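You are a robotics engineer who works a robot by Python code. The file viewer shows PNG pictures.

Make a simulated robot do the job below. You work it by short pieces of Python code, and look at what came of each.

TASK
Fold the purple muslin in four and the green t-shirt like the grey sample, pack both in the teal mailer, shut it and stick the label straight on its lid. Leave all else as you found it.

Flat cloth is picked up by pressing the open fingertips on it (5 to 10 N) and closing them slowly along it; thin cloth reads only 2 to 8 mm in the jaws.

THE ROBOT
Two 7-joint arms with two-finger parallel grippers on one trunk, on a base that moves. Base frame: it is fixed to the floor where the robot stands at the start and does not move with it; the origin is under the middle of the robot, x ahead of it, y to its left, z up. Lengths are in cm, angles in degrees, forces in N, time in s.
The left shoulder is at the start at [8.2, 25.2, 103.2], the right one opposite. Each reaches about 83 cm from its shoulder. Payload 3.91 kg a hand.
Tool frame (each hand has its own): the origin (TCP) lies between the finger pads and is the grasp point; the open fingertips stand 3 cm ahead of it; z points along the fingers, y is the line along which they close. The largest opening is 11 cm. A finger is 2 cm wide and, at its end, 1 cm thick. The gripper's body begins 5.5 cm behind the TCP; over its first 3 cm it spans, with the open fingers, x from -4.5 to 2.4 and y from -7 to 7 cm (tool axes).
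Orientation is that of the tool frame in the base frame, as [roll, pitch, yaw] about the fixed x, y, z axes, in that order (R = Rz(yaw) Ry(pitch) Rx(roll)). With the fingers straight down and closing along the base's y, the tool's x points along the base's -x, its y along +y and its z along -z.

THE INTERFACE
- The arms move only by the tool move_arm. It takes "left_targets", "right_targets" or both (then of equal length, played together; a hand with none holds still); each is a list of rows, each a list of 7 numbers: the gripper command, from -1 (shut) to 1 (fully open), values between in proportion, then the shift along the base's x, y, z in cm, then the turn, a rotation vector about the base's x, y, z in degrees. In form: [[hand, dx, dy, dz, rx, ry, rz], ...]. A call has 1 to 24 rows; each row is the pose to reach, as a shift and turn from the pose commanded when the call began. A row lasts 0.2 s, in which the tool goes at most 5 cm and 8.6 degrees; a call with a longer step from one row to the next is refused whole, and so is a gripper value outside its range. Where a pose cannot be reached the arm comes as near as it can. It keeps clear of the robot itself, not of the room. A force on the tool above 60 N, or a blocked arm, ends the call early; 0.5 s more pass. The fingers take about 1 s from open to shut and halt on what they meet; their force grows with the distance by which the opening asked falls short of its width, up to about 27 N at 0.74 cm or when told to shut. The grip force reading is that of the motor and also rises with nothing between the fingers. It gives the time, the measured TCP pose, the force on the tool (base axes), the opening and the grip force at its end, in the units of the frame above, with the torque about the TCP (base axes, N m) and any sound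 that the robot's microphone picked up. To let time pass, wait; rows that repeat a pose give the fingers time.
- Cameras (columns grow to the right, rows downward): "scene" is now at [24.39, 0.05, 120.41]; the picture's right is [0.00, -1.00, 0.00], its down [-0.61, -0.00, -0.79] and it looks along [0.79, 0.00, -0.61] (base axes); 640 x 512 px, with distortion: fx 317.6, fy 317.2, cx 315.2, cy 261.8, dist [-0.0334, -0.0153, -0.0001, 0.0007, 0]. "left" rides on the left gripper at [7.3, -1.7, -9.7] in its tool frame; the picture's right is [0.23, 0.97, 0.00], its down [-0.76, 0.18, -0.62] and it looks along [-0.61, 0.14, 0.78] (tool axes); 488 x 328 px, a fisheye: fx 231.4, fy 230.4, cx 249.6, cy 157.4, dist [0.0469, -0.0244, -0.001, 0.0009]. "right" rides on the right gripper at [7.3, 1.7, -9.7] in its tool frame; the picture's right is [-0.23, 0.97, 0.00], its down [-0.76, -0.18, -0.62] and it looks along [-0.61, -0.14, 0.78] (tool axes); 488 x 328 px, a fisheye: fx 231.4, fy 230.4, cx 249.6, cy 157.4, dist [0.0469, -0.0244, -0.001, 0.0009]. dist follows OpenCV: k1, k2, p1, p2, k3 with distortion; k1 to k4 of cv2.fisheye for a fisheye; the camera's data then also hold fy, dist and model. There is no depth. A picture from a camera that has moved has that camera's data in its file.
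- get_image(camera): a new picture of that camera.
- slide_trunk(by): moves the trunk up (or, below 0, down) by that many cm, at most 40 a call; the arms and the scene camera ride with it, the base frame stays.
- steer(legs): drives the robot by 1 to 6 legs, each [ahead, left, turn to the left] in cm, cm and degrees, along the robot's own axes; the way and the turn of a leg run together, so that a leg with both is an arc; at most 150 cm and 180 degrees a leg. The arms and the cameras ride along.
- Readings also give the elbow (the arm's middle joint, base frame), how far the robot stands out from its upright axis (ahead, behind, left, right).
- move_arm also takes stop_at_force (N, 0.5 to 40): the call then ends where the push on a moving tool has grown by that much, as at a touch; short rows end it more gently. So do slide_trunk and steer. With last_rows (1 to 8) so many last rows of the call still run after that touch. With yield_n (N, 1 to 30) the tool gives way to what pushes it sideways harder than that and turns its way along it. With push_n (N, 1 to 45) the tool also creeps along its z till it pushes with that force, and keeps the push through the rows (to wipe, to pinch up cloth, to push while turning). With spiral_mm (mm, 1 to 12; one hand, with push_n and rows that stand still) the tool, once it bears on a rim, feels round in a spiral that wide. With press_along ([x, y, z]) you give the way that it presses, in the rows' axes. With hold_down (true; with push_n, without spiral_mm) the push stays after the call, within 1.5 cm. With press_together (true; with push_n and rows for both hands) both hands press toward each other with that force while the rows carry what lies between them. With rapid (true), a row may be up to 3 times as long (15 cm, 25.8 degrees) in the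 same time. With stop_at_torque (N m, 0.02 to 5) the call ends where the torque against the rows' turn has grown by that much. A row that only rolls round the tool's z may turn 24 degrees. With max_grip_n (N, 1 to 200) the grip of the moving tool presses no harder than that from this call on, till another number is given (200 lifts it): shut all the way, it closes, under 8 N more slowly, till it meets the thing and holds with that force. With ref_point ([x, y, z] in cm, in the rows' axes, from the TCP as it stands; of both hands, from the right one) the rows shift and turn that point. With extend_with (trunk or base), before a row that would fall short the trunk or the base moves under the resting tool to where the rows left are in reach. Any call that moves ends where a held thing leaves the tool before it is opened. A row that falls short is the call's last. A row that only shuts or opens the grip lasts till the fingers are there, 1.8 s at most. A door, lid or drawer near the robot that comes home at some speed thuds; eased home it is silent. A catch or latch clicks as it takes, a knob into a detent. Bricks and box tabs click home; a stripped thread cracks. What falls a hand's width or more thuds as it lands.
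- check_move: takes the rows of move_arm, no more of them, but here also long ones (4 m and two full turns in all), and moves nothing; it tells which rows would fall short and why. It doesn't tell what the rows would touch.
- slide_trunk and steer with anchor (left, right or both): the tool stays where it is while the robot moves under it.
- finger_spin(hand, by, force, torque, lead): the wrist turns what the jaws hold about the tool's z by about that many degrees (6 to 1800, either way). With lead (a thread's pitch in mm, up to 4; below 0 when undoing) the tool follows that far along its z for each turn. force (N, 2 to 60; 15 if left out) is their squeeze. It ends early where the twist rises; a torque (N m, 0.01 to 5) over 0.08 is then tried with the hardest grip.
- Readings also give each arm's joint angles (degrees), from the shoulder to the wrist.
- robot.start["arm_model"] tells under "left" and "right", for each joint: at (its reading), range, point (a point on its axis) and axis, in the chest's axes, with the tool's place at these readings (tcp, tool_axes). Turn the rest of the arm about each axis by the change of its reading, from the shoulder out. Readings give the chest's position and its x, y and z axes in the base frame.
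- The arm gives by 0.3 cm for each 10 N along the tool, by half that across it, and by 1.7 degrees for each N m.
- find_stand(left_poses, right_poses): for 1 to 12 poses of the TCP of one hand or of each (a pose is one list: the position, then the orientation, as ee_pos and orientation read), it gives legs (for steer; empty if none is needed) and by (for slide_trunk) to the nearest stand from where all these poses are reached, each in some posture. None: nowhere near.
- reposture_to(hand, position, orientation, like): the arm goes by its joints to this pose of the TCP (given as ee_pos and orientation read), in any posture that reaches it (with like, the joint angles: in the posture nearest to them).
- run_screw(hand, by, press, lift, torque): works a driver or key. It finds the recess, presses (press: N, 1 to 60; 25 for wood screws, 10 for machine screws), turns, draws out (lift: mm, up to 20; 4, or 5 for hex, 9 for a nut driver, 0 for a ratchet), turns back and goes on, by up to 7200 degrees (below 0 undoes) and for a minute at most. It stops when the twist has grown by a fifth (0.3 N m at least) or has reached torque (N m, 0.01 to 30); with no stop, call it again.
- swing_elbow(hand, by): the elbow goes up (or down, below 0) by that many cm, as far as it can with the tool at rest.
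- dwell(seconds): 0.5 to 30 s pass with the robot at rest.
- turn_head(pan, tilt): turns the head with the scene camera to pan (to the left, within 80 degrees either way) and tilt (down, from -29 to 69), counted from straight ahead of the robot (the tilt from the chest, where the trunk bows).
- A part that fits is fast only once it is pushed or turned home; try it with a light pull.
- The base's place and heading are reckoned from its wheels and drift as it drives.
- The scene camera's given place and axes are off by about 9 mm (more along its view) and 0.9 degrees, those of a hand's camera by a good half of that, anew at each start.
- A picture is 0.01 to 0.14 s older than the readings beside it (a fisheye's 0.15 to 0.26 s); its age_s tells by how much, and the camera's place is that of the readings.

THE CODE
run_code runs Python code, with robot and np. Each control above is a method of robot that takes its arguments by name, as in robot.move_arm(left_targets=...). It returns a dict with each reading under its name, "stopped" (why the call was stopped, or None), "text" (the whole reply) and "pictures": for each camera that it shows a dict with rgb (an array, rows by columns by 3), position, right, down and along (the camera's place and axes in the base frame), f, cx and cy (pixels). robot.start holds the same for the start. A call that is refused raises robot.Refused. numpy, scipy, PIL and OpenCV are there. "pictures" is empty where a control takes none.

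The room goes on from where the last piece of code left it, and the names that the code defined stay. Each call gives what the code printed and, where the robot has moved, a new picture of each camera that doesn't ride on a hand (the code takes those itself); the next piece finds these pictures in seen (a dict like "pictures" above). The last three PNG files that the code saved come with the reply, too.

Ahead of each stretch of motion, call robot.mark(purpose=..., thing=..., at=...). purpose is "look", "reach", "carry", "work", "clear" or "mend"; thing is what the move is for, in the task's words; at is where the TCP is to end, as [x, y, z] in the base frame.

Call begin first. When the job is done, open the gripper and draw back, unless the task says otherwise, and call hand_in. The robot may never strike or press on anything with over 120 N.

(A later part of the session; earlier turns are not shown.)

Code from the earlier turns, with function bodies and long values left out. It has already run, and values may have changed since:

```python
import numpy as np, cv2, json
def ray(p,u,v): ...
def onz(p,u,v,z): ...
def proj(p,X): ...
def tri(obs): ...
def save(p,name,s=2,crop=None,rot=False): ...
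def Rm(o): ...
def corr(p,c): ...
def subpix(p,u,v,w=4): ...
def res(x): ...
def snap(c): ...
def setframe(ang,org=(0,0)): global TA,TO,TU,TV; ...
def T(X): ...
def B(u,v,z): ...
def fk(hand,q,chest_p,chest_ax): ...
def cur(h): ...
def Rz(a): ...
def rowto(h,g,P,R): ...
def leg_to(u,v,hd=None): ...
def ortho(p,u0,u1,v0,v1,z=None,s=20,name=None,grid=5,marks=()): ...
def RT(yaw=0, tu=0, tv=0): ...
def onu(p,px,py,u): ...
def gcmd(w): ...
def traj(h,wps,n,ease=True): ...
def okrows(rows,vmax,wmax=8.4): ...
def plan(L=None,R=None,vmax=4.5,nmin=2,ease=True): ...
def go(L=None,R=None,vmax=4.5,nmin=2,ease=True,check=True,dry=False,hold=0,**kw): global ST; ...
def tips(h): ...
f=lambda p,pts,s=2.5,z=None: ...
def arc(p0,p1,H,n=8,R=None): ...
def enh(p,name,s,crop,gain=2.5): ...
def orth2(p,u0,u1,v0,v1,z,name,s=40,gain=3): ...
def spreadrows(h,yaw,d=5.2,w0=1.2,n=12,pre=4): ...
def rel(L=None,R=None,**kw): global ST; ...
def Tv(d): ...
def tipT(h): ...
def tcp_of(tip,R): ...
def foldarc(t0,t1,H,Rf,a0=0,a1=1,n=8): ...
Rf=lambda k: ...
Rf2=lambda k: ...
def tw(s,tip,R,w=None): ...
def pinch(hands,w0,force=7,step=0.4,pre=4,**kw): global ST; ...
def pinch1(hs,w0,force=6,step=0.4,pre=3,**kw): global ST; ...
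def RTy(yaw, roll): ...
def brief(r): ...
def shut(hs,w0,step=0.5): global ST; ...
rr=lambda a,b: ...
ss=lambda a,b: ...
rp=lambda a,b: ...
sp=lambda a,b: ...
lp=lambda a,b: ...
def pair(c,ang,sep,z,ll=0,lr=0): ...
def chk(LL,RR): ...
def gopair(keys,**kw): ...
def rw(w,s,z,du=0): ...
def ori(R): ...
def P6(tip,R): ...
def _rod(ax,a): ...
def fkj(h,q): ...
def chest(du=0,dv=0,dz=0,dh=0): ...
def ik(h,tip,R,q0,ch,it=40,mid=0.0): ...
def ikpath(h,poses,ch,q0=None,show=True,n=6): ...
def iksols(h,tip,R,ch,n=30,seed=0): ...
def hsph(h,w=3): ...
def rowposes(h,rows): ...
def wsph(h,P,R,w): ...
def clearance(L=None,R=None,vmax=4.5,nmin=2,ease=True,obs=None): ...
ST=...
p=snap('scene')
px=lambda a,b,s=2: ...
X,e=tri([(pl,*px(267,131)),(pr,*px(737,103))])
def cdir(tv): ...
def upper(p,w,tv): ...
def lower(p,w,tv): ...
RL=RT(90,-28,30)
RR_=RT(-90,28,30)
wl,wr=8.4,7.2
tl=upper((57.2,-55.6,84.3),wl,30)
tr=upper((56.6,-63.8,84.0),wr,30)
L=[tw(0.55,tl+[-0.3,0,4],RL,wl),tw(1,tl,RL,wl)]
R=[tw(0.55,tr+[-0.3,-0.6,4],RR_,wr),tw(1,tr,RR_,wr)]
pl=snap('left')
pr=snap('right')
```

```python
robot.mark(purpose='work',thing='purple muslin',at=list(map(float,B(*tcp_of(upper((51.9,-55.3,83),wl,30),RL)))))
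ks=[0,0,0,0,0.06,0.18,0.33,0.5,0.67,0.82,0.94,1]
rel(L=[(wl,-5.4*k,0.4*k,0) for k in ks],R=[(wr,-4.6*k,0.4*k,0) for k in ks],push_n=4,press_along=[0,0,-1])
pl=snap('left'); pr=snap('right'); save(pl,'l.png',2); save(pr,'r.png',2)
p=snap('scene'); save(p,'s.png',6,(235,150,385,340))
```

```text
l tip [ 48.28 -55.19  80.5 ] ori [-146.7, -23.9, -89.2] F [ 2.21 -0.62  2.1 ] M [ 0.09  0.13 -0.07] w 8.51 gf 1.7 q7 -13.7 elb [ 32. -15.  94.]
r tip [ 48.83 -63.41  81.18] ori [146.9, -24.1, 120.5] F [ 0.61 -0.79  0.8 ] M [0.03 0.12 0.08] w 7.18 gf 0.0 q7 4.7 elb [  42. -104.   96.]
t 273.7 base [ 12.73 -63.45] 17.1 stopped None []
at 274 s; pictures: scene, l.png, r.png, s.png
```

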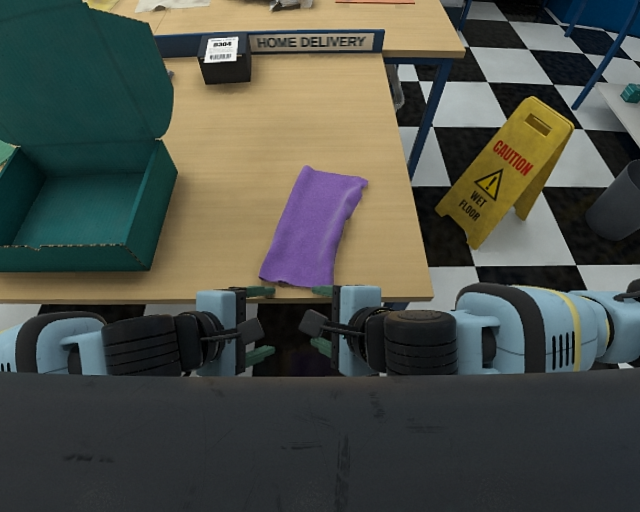

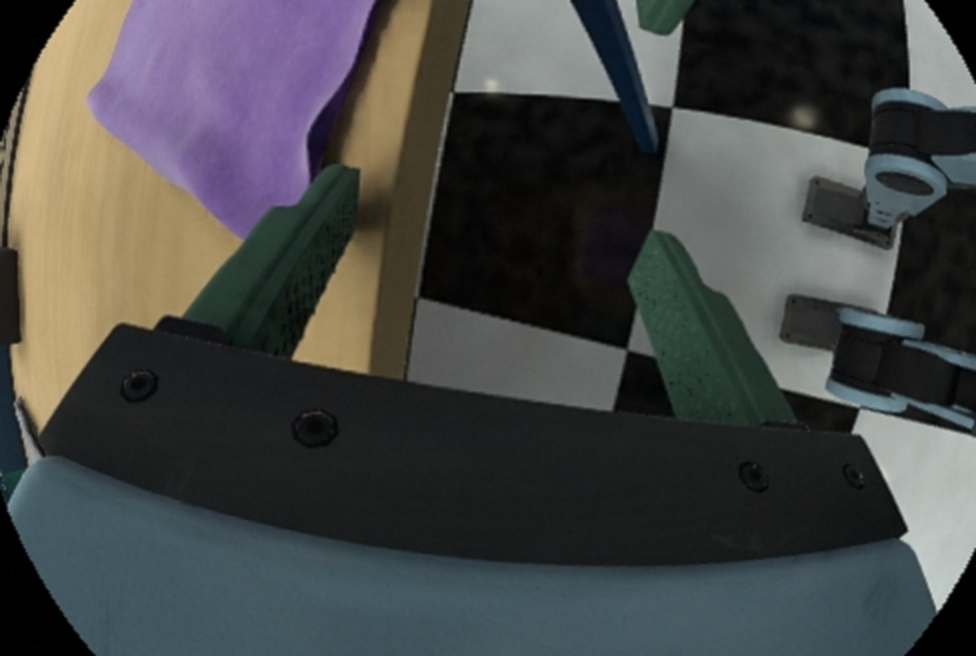

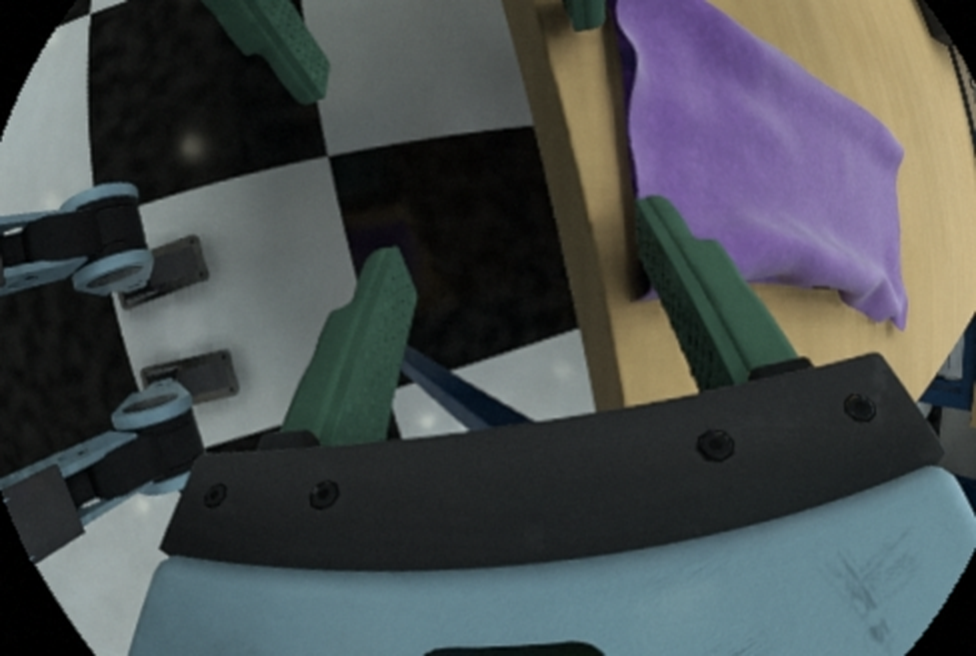

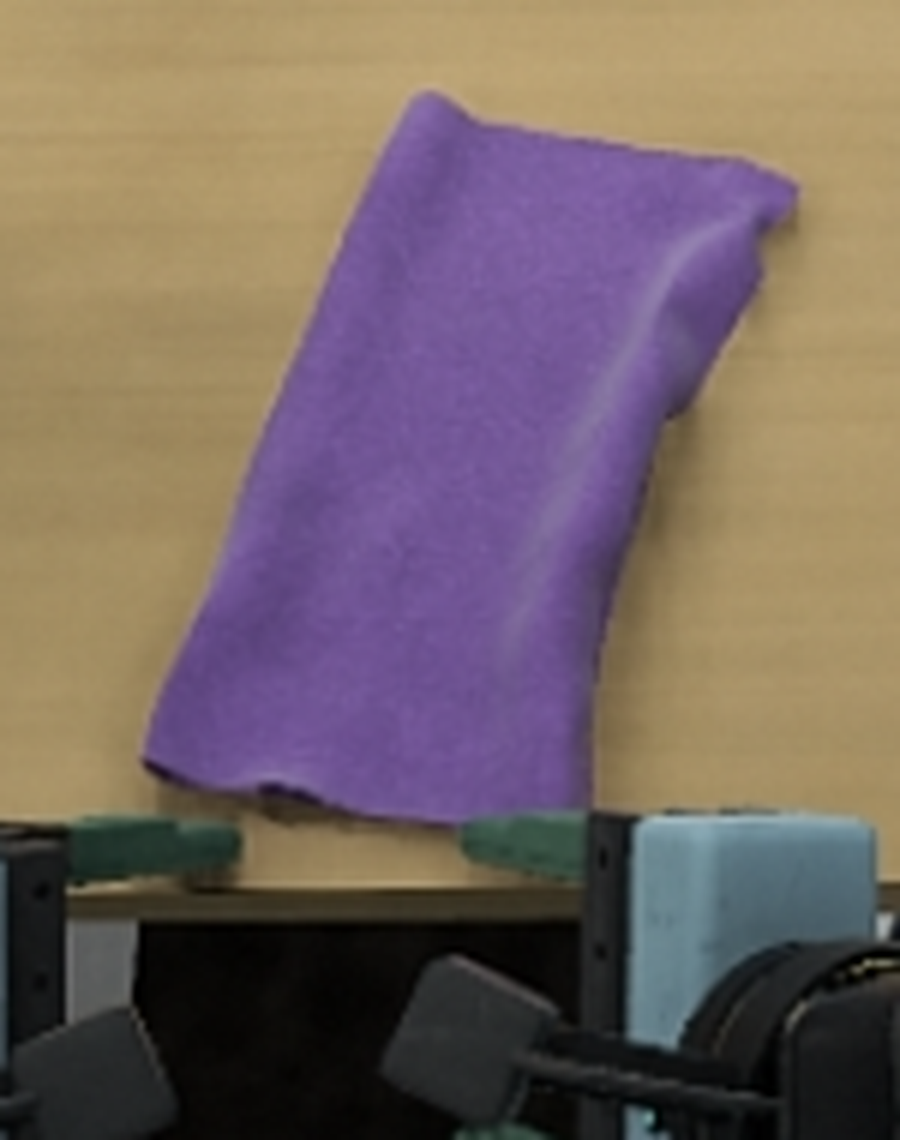

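```python
RL=RT(88,-20,3)
L=[tw(0.3,(49.3,-55.2,83.6),RT(90,-26,24)),tw(0.72,(55.2,-54.8,85.2),RT(88,-20,5),3.8),tw(1,(55.5,-54.8,82.85),RL,3.8)]
R=[tw(0.4,(49.0,-64.8,83.3),RR_),tw(1,(49.6,-65.2,83.4),RR_,6)]
clearance(L,R,obs={'table':((51.2,-81,79),(125,81,82))})
robot.mark(purpose='mend',thing='purple muslin',at=list(map(float,B(*tcp_of((55.5,-54.8,82.85),RL)))))
go(L,R,vmax=3,nmin=10)
pl=snap('left'); save(pl,'l.png',2.5)
p=snap('scene'); save(p,'s.png',6,(235,150,385,340))
```

```text
n 8 hand-hand [2. 3. 3. 6. 9. 9. 9. 9.] {('table', 'l'): (0.5, 7), ('table', 'r'): (1.4, 0)}
rows 10
l tip [ 55.41 -54.77  82.71] ori [-176.1, -19.8, -77.6] F [0.22 0.04 0.3 ] M [ 0.02  0.02 -0.01] w 3.81 gf 0.0 q7 -23.6 elb [ 41. -20.  98.]
r tip [ 49.6  -65.23  83.42] ori [146.9, -24.1, 120.5] F [ 0.62 -1.11  0.9 ] M [0.05 0.12 0.1 ] w 6.14 gf 0.1 q7 3.4 elb [  42. -106.   98.]
t 276.0 base [ 12.73 -63.45] 17.1 stopped None []
at 276 s; pictures: scene, l.png, s.png
```

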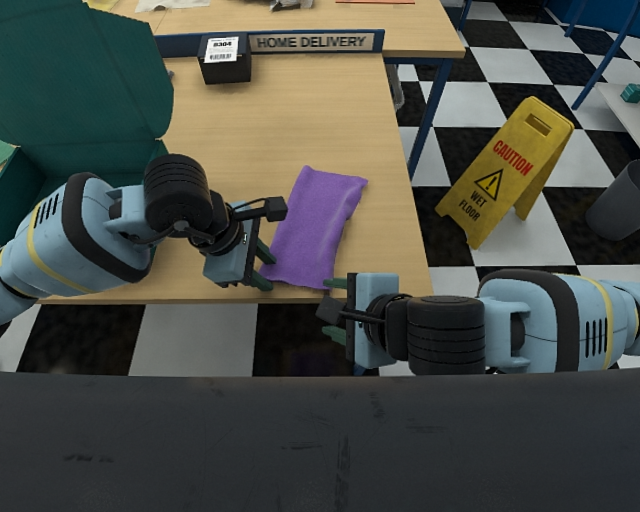

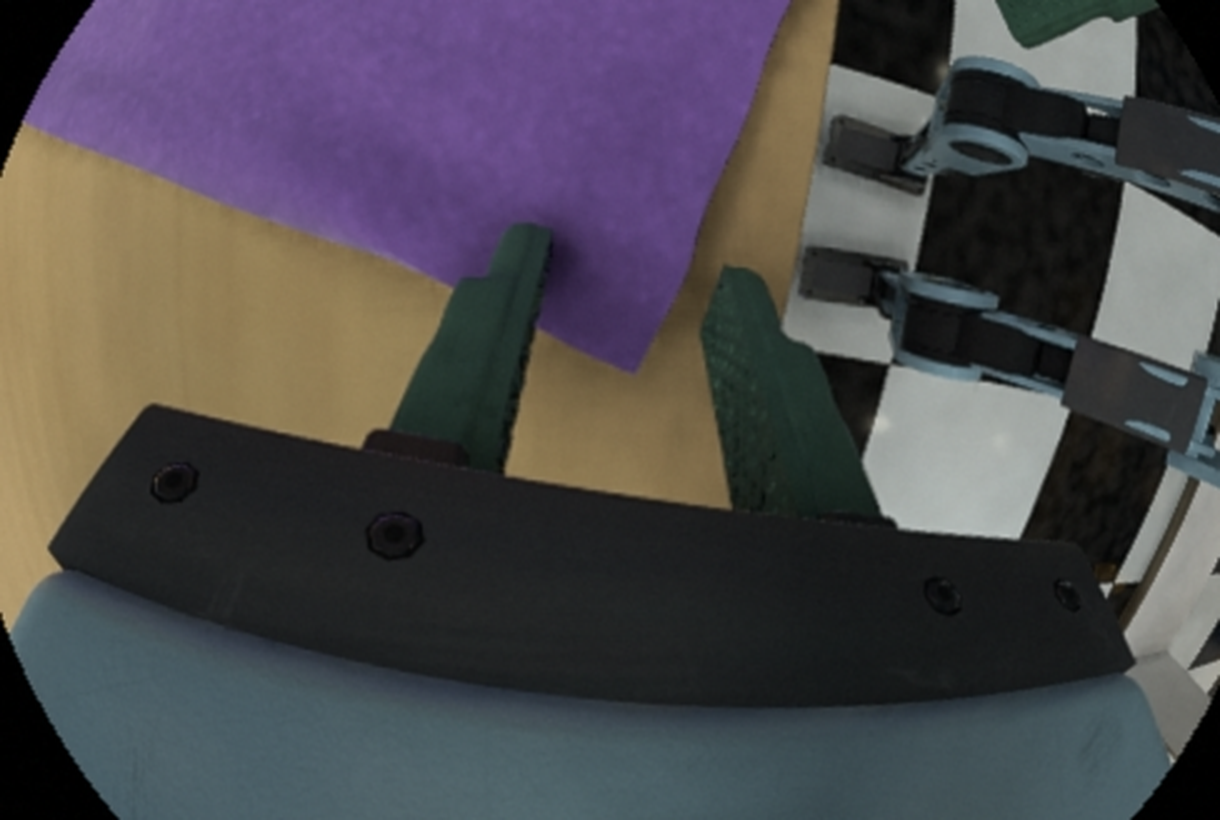

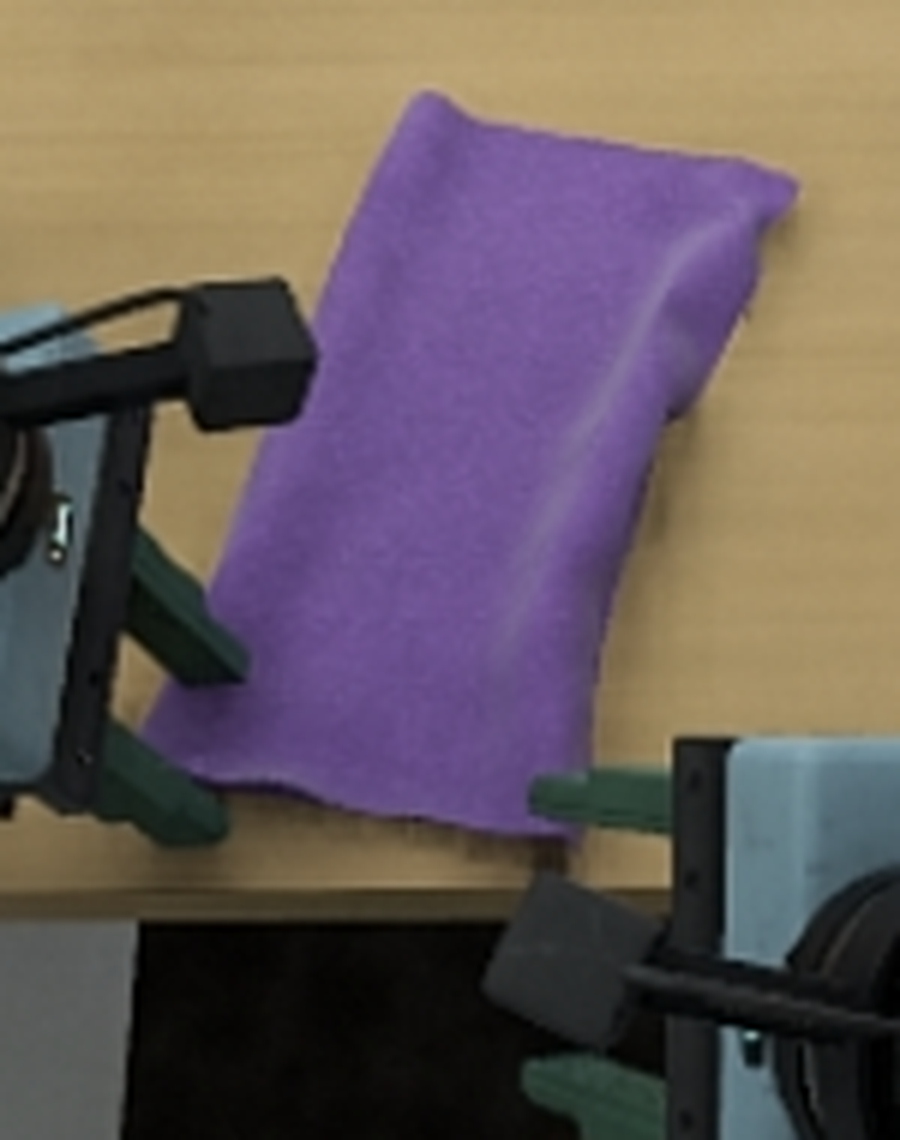

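```python
robot.mark(purpose='work',thing='purple muslin',at=list(map(float,B(*tcp_of((55,-54.8,84),RL)))))
ws=[3.3,2.8,2.3,1.8,1.3,0.8,0.4]
rows=[(w,0.12*(3.8-w),0,-0.08) for w in ws]+[(0,0.41,0,-0.08),(0,0.3,0,0.4),(0,-0.2,0,1.1)]
rel(L=rows)
pl=snap('left'); save(pl,'l.png',2.5)
p=snap('scene'); save(p,'s.png',6,(235,150,385,340))
```

```text
l tip [ 55.22 -54.78  83.79] ori [-176.3, -19.9, -77.5] F [0.34 0.11 0.1 ] M [-0.    0.03 -0.04] w 0.18 gf 27.0 q7 -22.7 elb [ 41. -20.  98.]
r tip [ 49.65 -65.22  83.43] ori [146.9, -24.1, 120.5] F [ 0.87 -0.97  1.  ] M [0.03 0.16 0.11] w 6.14 gf 0.3 q7 3.3 elb [  42. -106.   98.]
t 279.2 base [ 12.73 -63.45] 17.1 stopped None []
at 279 s; pictures: scene, l.png, s.png
```

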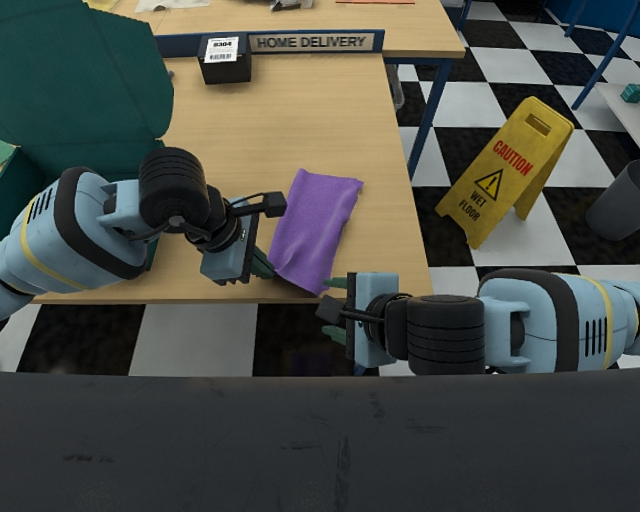

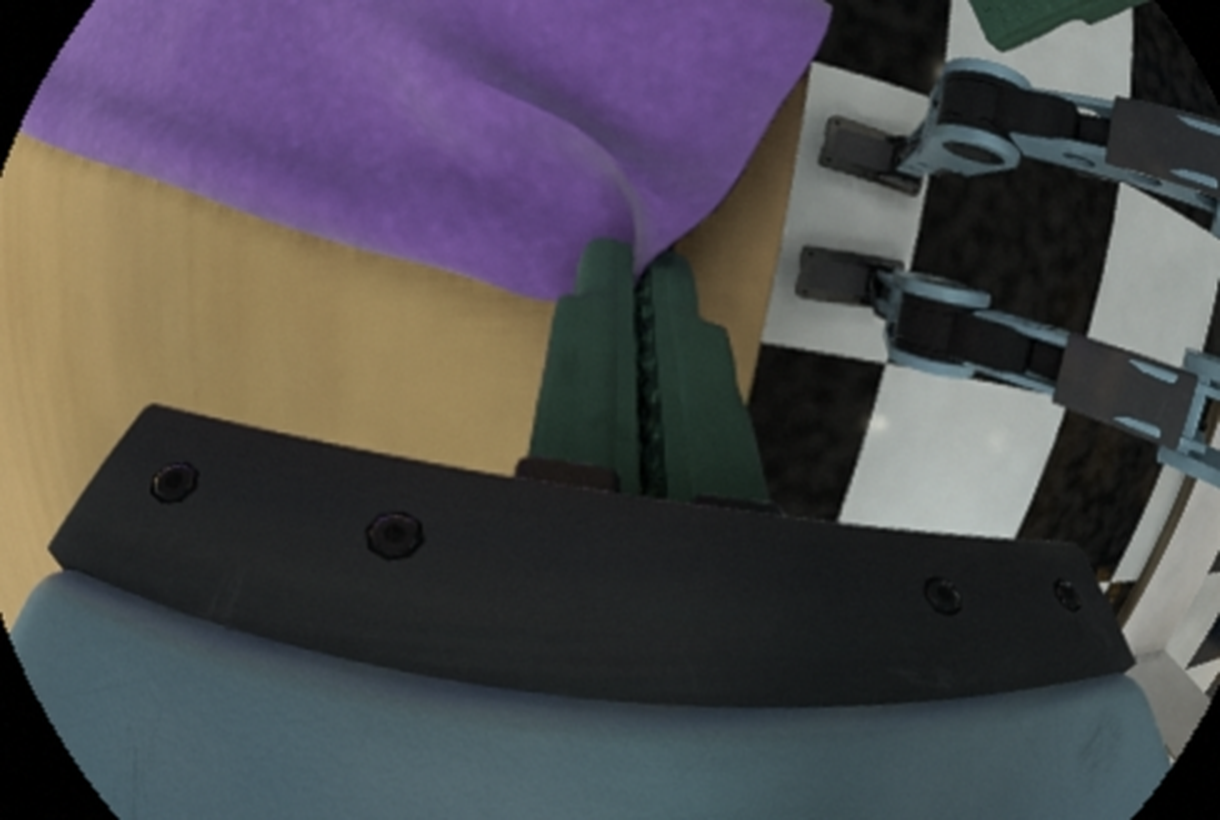

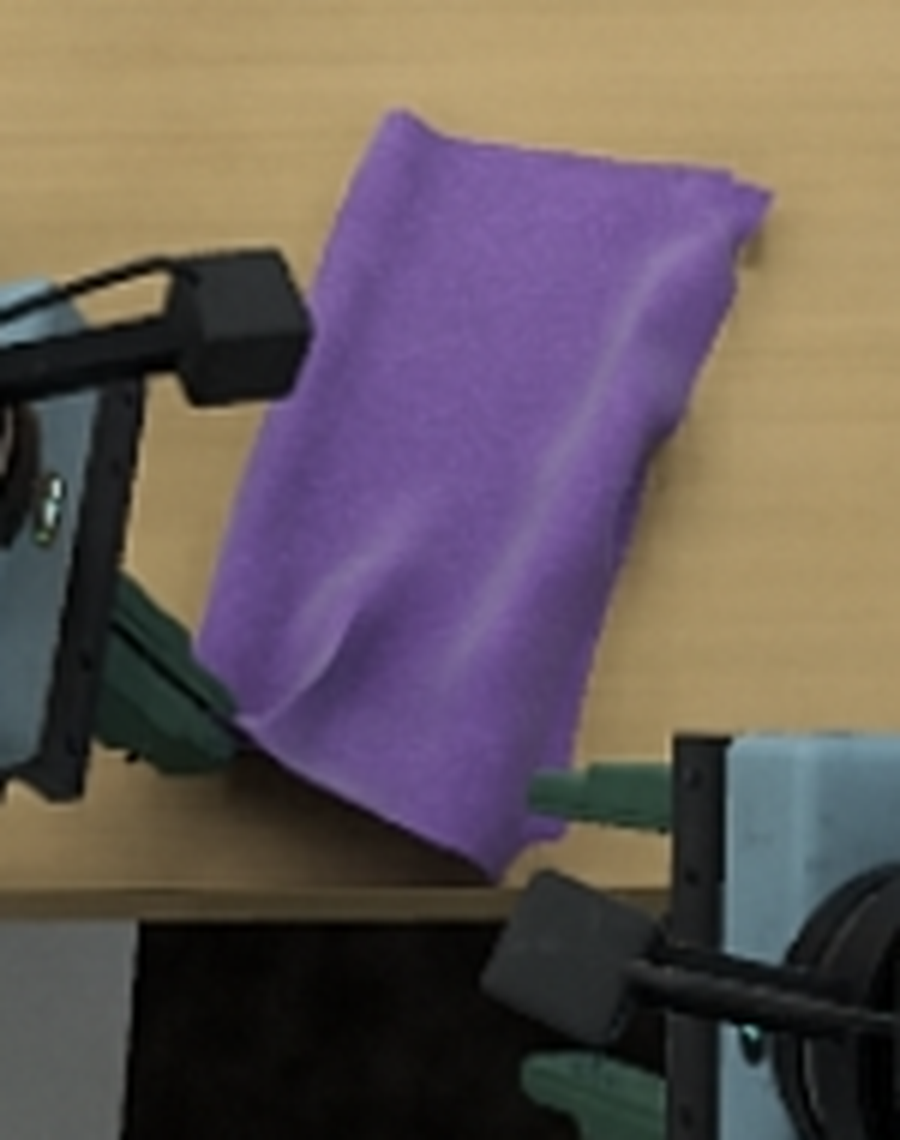

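```python
RL=RT(90,-25,25)
L=[tw(1,(50.7,-54.8,83.3),RL)]
clearance(L,None,obs={'table':((51.2,-81,79),(125,81,82))})
robot.mark(purpose='work',thing='purple muslin',at=list(map(float,B(*tcp_of((50.7,-54.8,83.3),RL)))))
go(L,None,vmax=1.2,nmin=7)
pl=snap('left'); save(pl,'l.png',2); pr=snap('right'); save(pr,'r.png',2.5)
p=snap('scene'); save(p,'s.png',6,(235,150,385,340))
```

```text
n 4 hand-hand [8. 6. 4. 4.] {('table', 'l'): (0.9, 2), ('table', 'r'): (2.9, 3)}
rows 7
l tip [ 50.67 -54.79  83.31] ori [-152.6, -22.7, -85.5] F [ 0.51 -0.04  0.4 ] M [ 0.02  0.08 -0.03] w 0.18 gf 27.0 q7 -14.3 elb [ 35. -16.  96.]
r tip [ 49.65 -65.22  83.42] ori [146.9, -24.1, 120.5] F [ 0.84 -1.07  1.  ] M [0.03 0.15 0.11] w 6.14 gf 0.1 q7 3.3 elb [  42. -106.   98.]
t 281.1 base [ 12.73 -63.45] 17.1 stopped None []
at 281 s; pictures: scene, l.png, r.png, s.png
```

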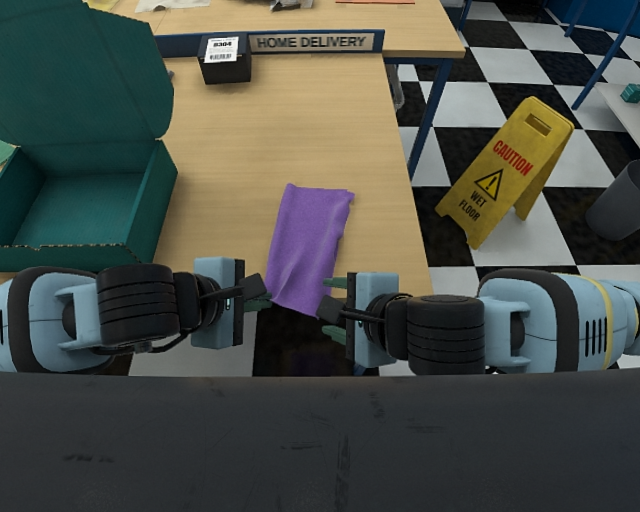

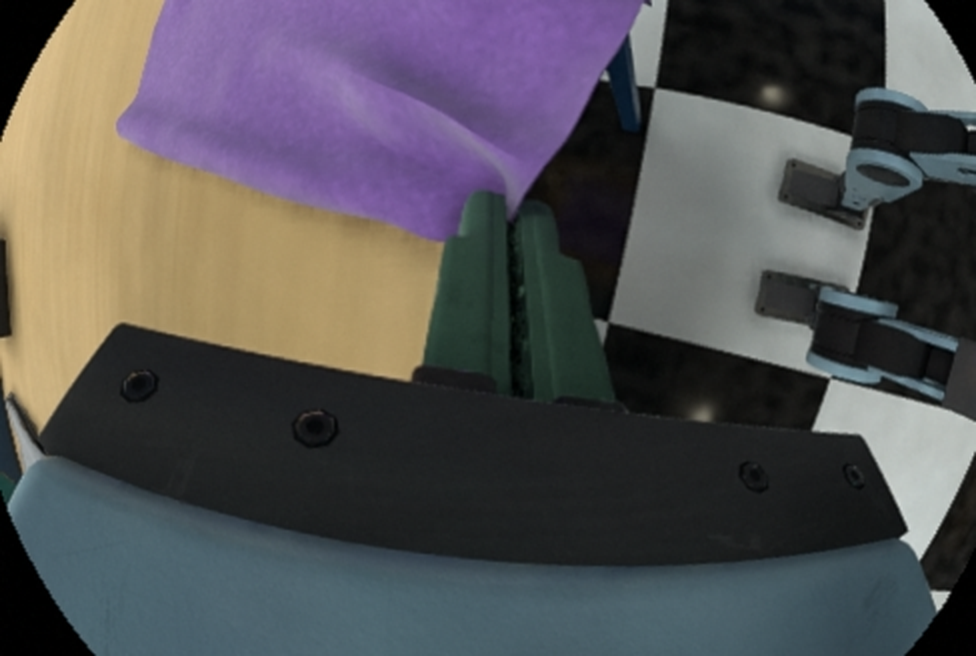

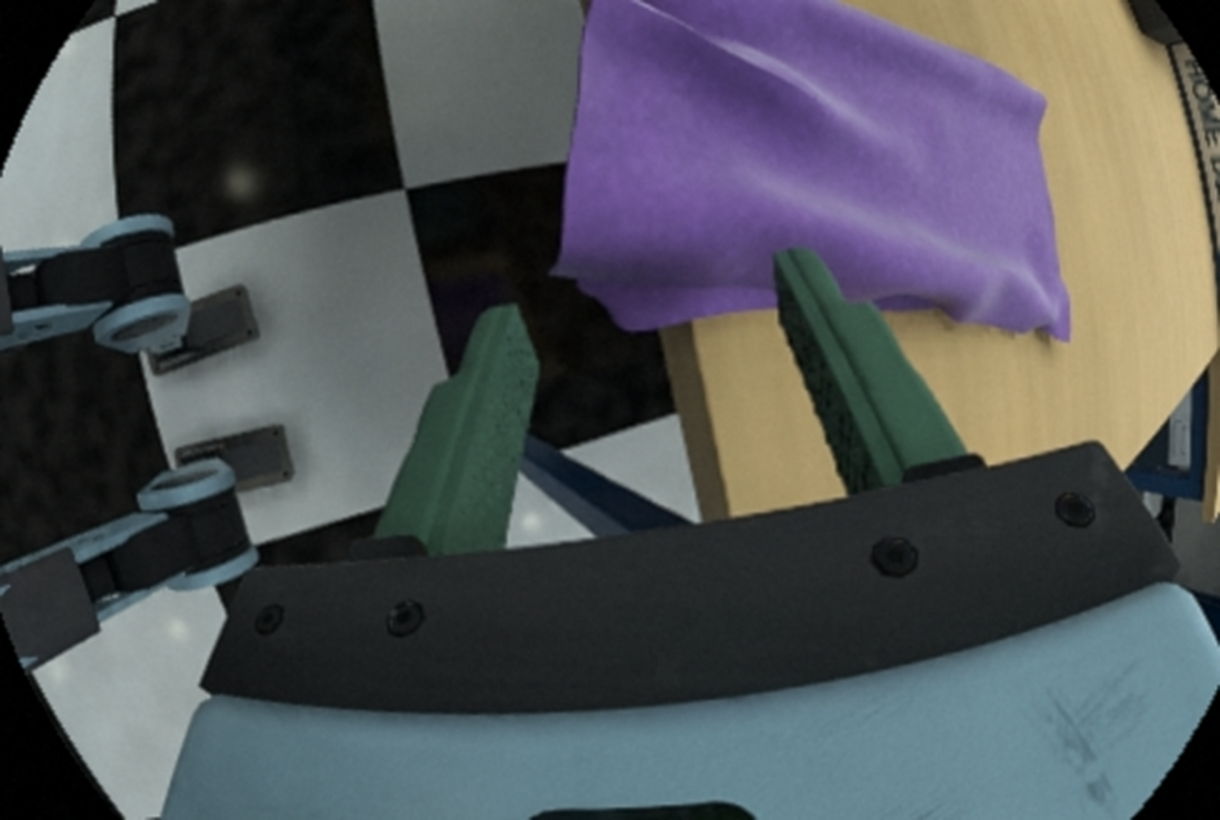

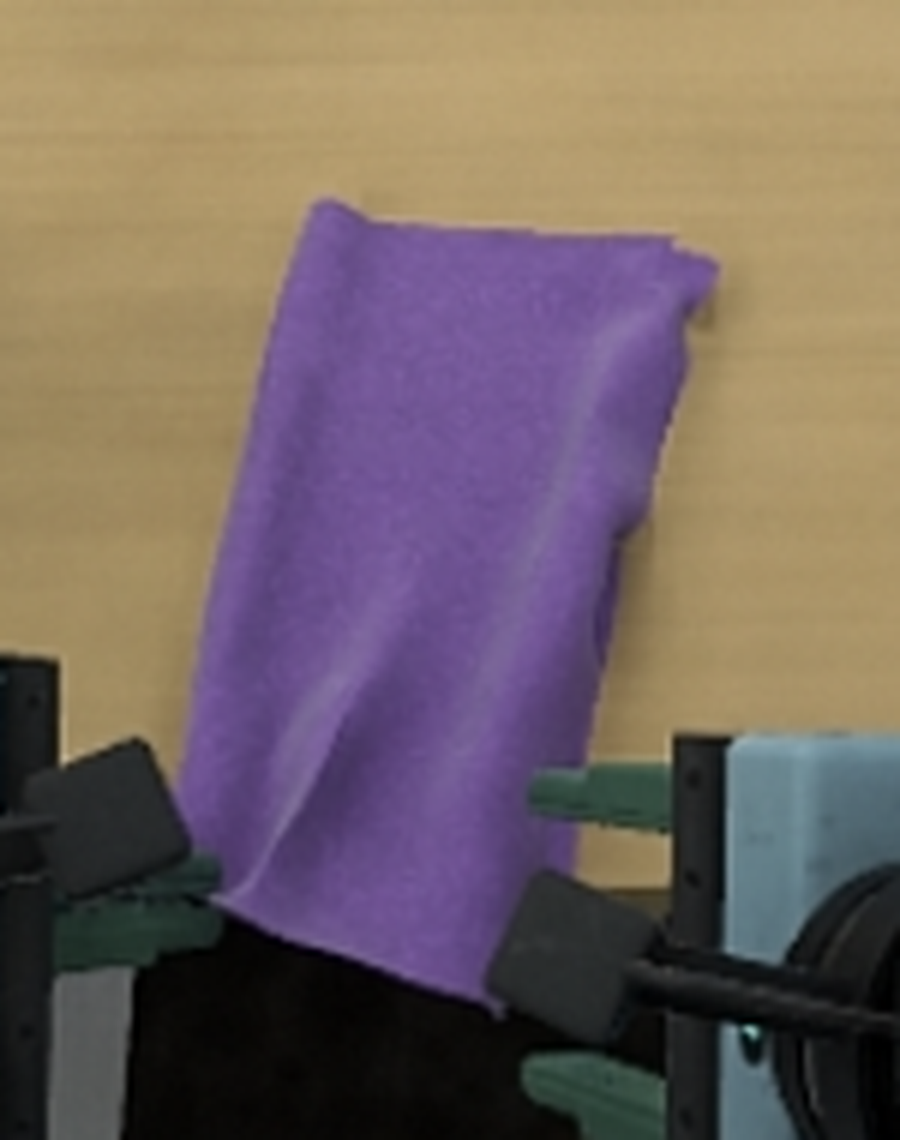

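```python
ps=lambda a,b:(235+(a-3)/6,150+(b-3)/6)
X,e=tri([(pr,*px(553,272,2.5)),(p,*ps(500,1018))]); print(T(X),e)
X,e=tri([(pr,*px(553,272,2.5)),(pl,*px(652,5,2))]); print(T(X),e)
print(f(pr,[(553,272),(580,282),(625,330),(692,320),(730,515),(1070,340),(1045,95)]))
print(f(pr,[(553,272),(580,282),(625,330)],z=81.3))
save(pr,'r.png',6,(190,60,340,180))
ortho(p,44,80,-76,-48,s=24,name='o.png',z=82.4)
```

```text
[ 50.55 -63.06  73.59] [0.04, 0.04]
[ 48.08 -63.52  80.65] [0.22, 0.22]
[array([ 47.87, -63.68,  82.  ]), array([ 48.53, -64.07,  82.  ]), array([ 49.5 , -65.55,  82.  ]), array([ 51.56, -65.69,  82.  ]), array([ 51.67, -71.68,  82.  ]), array([ 75.41, -70.89,  82.  ]), array([ 77.74, -57.07,  82.  ])]
[array([ 48.09, -63.63,  81.3 ]), array([ 48.78, -64.04,  81.3 ]), array([ 49.8 , -65.59,  81.3 ])]
at 281 s; pictures: r.png, o.png
```

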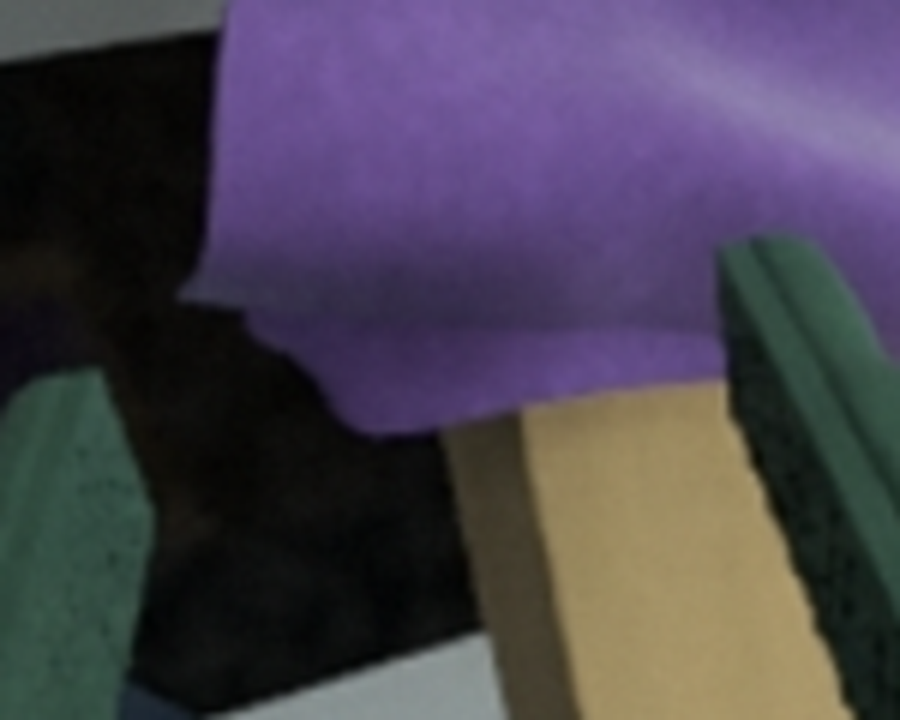

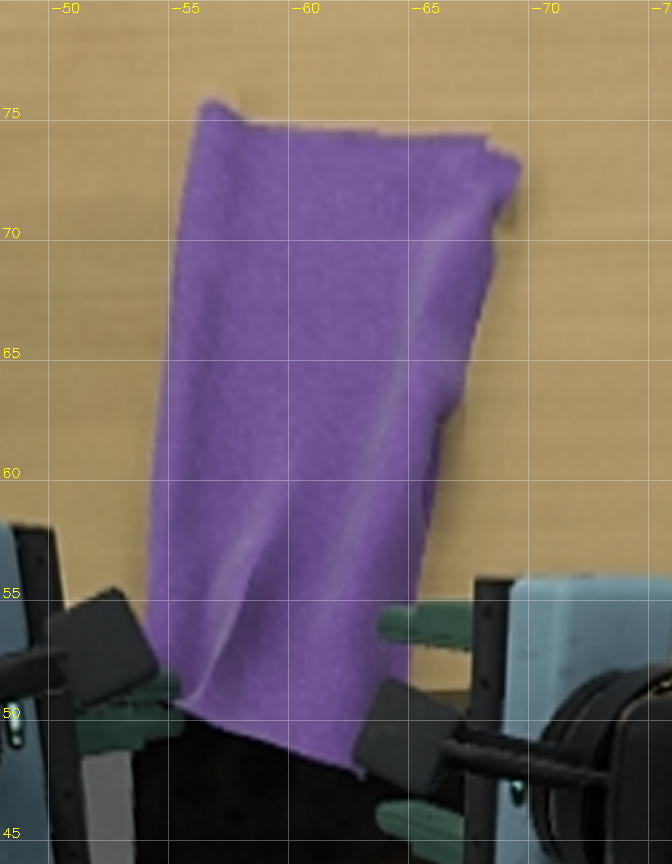

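```python
TVR=43; RR_=RT(-90,28,TVR)
t1=lower((46.6,-64.2,79.6),6.4,40); t2=lower((50.1,-62.7,79.2),6.4,TVR)
R=[tw(0.5,t1,RT(-90,28,40),6.4),tw(1,t2,RR_,6.4)]
clearance(None,R,obs={'table':((51.6,-81,79),(125,81,82))})
print(chk(None,[(t2,RR_),((50.5,-62.7,82.7),RR_)]))
robot.mark(purpose='reach',thing='purple muslin',at=list(map(float,B(*tcp_of(t2,RR_)))))
go(None,R,vmax=1.6,nmin=6)
pl=snap('left'); save(pl,'l.png',2); pr=snap('right'); save(pr,'r.png',2.5)
```

```text
n 3 hand-hand [4. 4. 3.] {('table', 'l'): (1.3, 0), ('table', 'r'): (1.5, 2)}
right hand would fall short: row 1, 2 (row 1: joint 5 at its end (1 is at the shoulder); short by 2.9 cm and 10.0 degrees; another posture of the arm reaches the last pose; with extend_with the robot looks for a place from which the rows are in reach)
CHECK n= 6 right hand would fall short: row 2, 3, 4, 5, 6 (row 2: joint 5 at its end (1 is at the shoulder); short by 0.8 cm and 3.0 degrees; another posture of the arm reaches the last pose; with extend_with the robot looks for a place from which the rows are in reach)
at 281 s; pictures: scene, l.png, r.png
```

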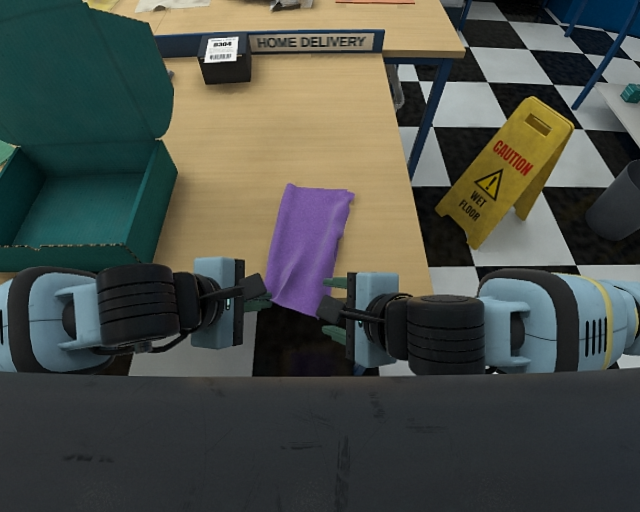

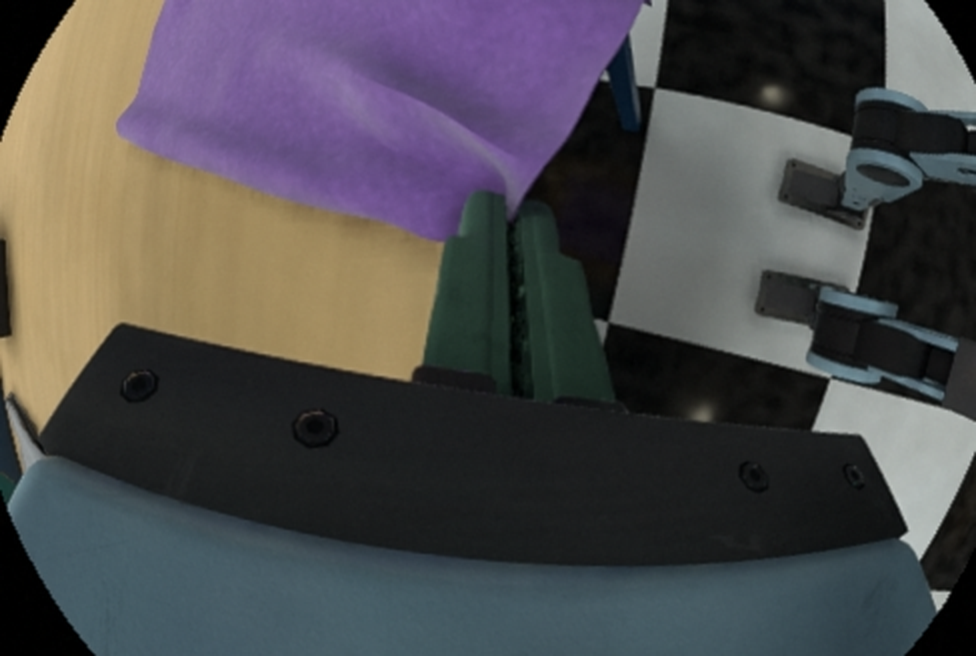

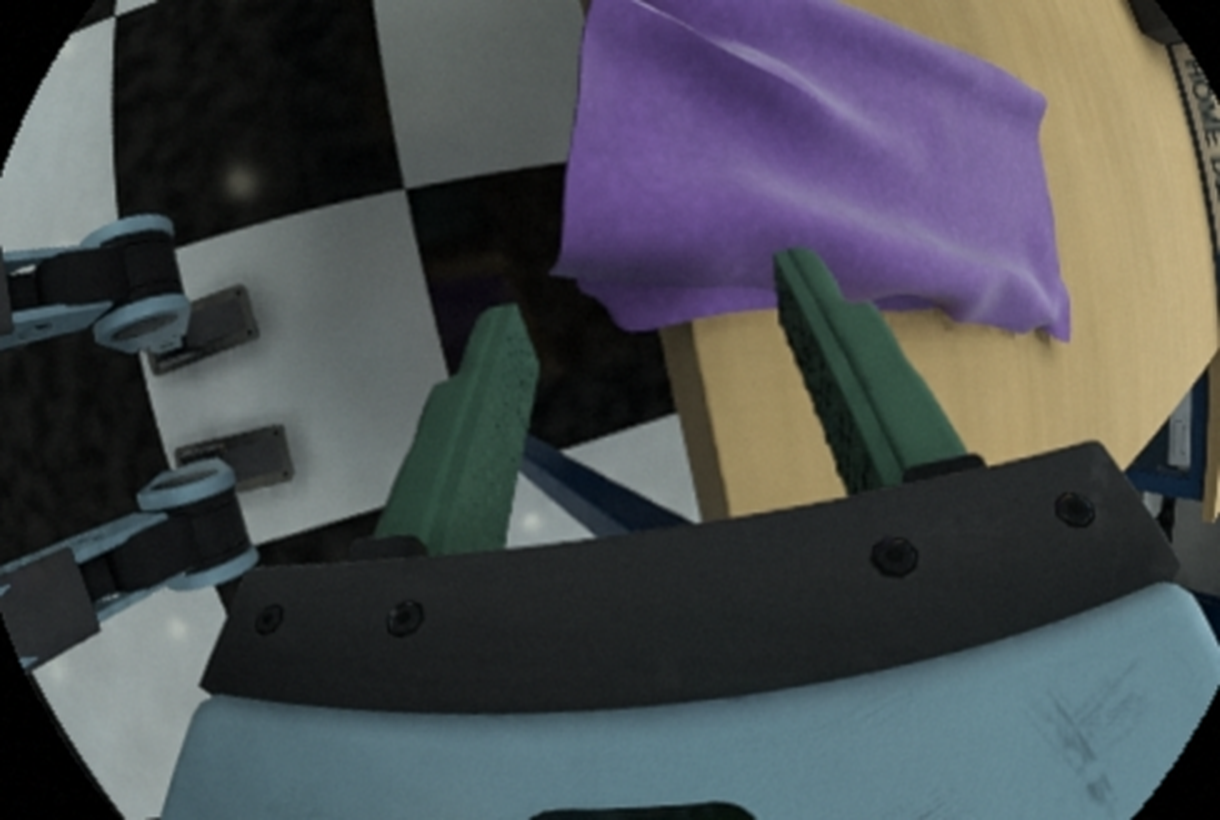

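```python
print(ST['right_joint angles'])
for tv,ln,yw in((33,28,0),(35,24,0),(38,20,0),(38,24,0),(36,28,-8),(40,28,-12),(36,28,8),(38,35,0),(40,34,-15)):
    Rr=Rz(yw)@RT(-90,ln,tv); t2=lower((50.1,-62.7,79.2),6.4,tv)
    print(tv,ln,yw,chk(None,[(t2,Rr),((50.5,-62.7,82.7),Rr)])[:130])
    clearance(None,[tw(1,t2,Rr,6.4)],obs={})
```

```text
[77.2, 38.5, -86.9, 139.1, -157.6, 73.4, 3.3]
33 28 0 every row is in reach
n 2 hand-hand [3. 2.] {}
35 24 0 every row is in reach
n 2 hand-hand [2. 1.] {}
38 20 0 every row is in reach
n 2 hand-hand [2. 1.] {}
38 24 0 right hand would fall short: row 1, 2 (row 1: joint 5 at its end (1 is at the shoulder); short by 1.1 cm and 3.0 degrees; another 
n 2 hand-hand [2. 1.] {}
36 28 -8 right hand would fall short: row 1, 2 (row 1: joint 5 at its end (1 is at the shoulder); short by 2.1 cm and 5.0 degrees; another 
n 2 hand-hand [2. 1.] {}
40 28 -12 right hand would fall short: row 1, 2 (row 1: joint 5 at its end (1 is at the shoulder); short by 3.2 cm and 11.0 degrees; another
n 2 hand-hand [2. 1.] {}
36 28 8 every row is in reach
n 2 hand-hand [3. 3.] {}
38 35 0 right hand would fall short: row 1, 2 (row 1: joint 5 at its end (1 is at the shoulder); short by 1.9 cm and 5.0 degrees; another 
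n 2 hand-hand [4. 4.] {}
40 34 -15 right hand would fall short: row 1, 2 (row 1: joint 5 at its end (1 is at the shoulder); short by 3.3 cm and 12.0 degrees; another
n 2 hand-hand [3. 2.] {}
at 281 s; pictures: scene
```

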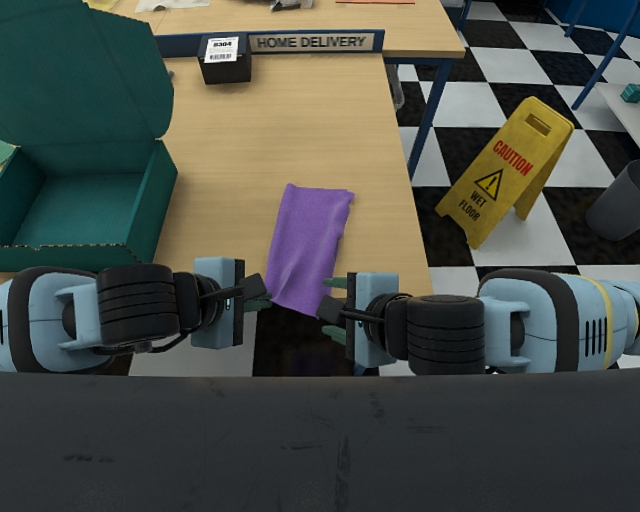

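```python
TVR=36; RR_=Rz(3)@RT(-90,24,TVR); wr=8.2
t1=lower((46.8,-64.4,79.4),wr,35); t2=lower((49.8,-62.7,78.8),wr,TVR)
R=[tw(0.5,t1,Rz(3)@RT(-90,25,34),wr),tw(1,t2,RR_,wr)]
clearance(None,R,obs={'table':((51.6,-81,79),(125,81,82))})
robot.mark(purpose='reach',thing='purple muslin',at=list(map(float,B(*tcp_of(t2,RR_)))))
go(None,R,vmax=1.6,nmin=6)
pl=snap('left'); save(pl,'l.png',2); pr=snap('right'); save(pr,'r.png',2.5)
```

```text
n 2 hand-hand [3. 1.] {('table', 'l'): (1.3, 0), ('table', 'r'): (1.7, 1)}
rows 6
l tip [ 50.67 -54.81  83.32] ori [-152.6, -22.7, -85.4] F [ 0.23 -0.27  0.3 ] M [ 0.06  0.06 -0.01] w 0.18 gf 26.9 q7 -13.8 elb [ 35. -16.  96.]
r tip [ 53.13 -62.67  81.3 ] ori [141.6, -19.2, 123.2] F [ 1.04 -1.12  0.7 ] M [0.07 0.16 0.14] w 8.18 gf 0.0 q7 13.7 elb [  47. -102.  102.]
t 282.8 base [ 12.73 -63.45] 17.1 stopped None []
at 283 s; pictures: scene, l.png, r.png
```

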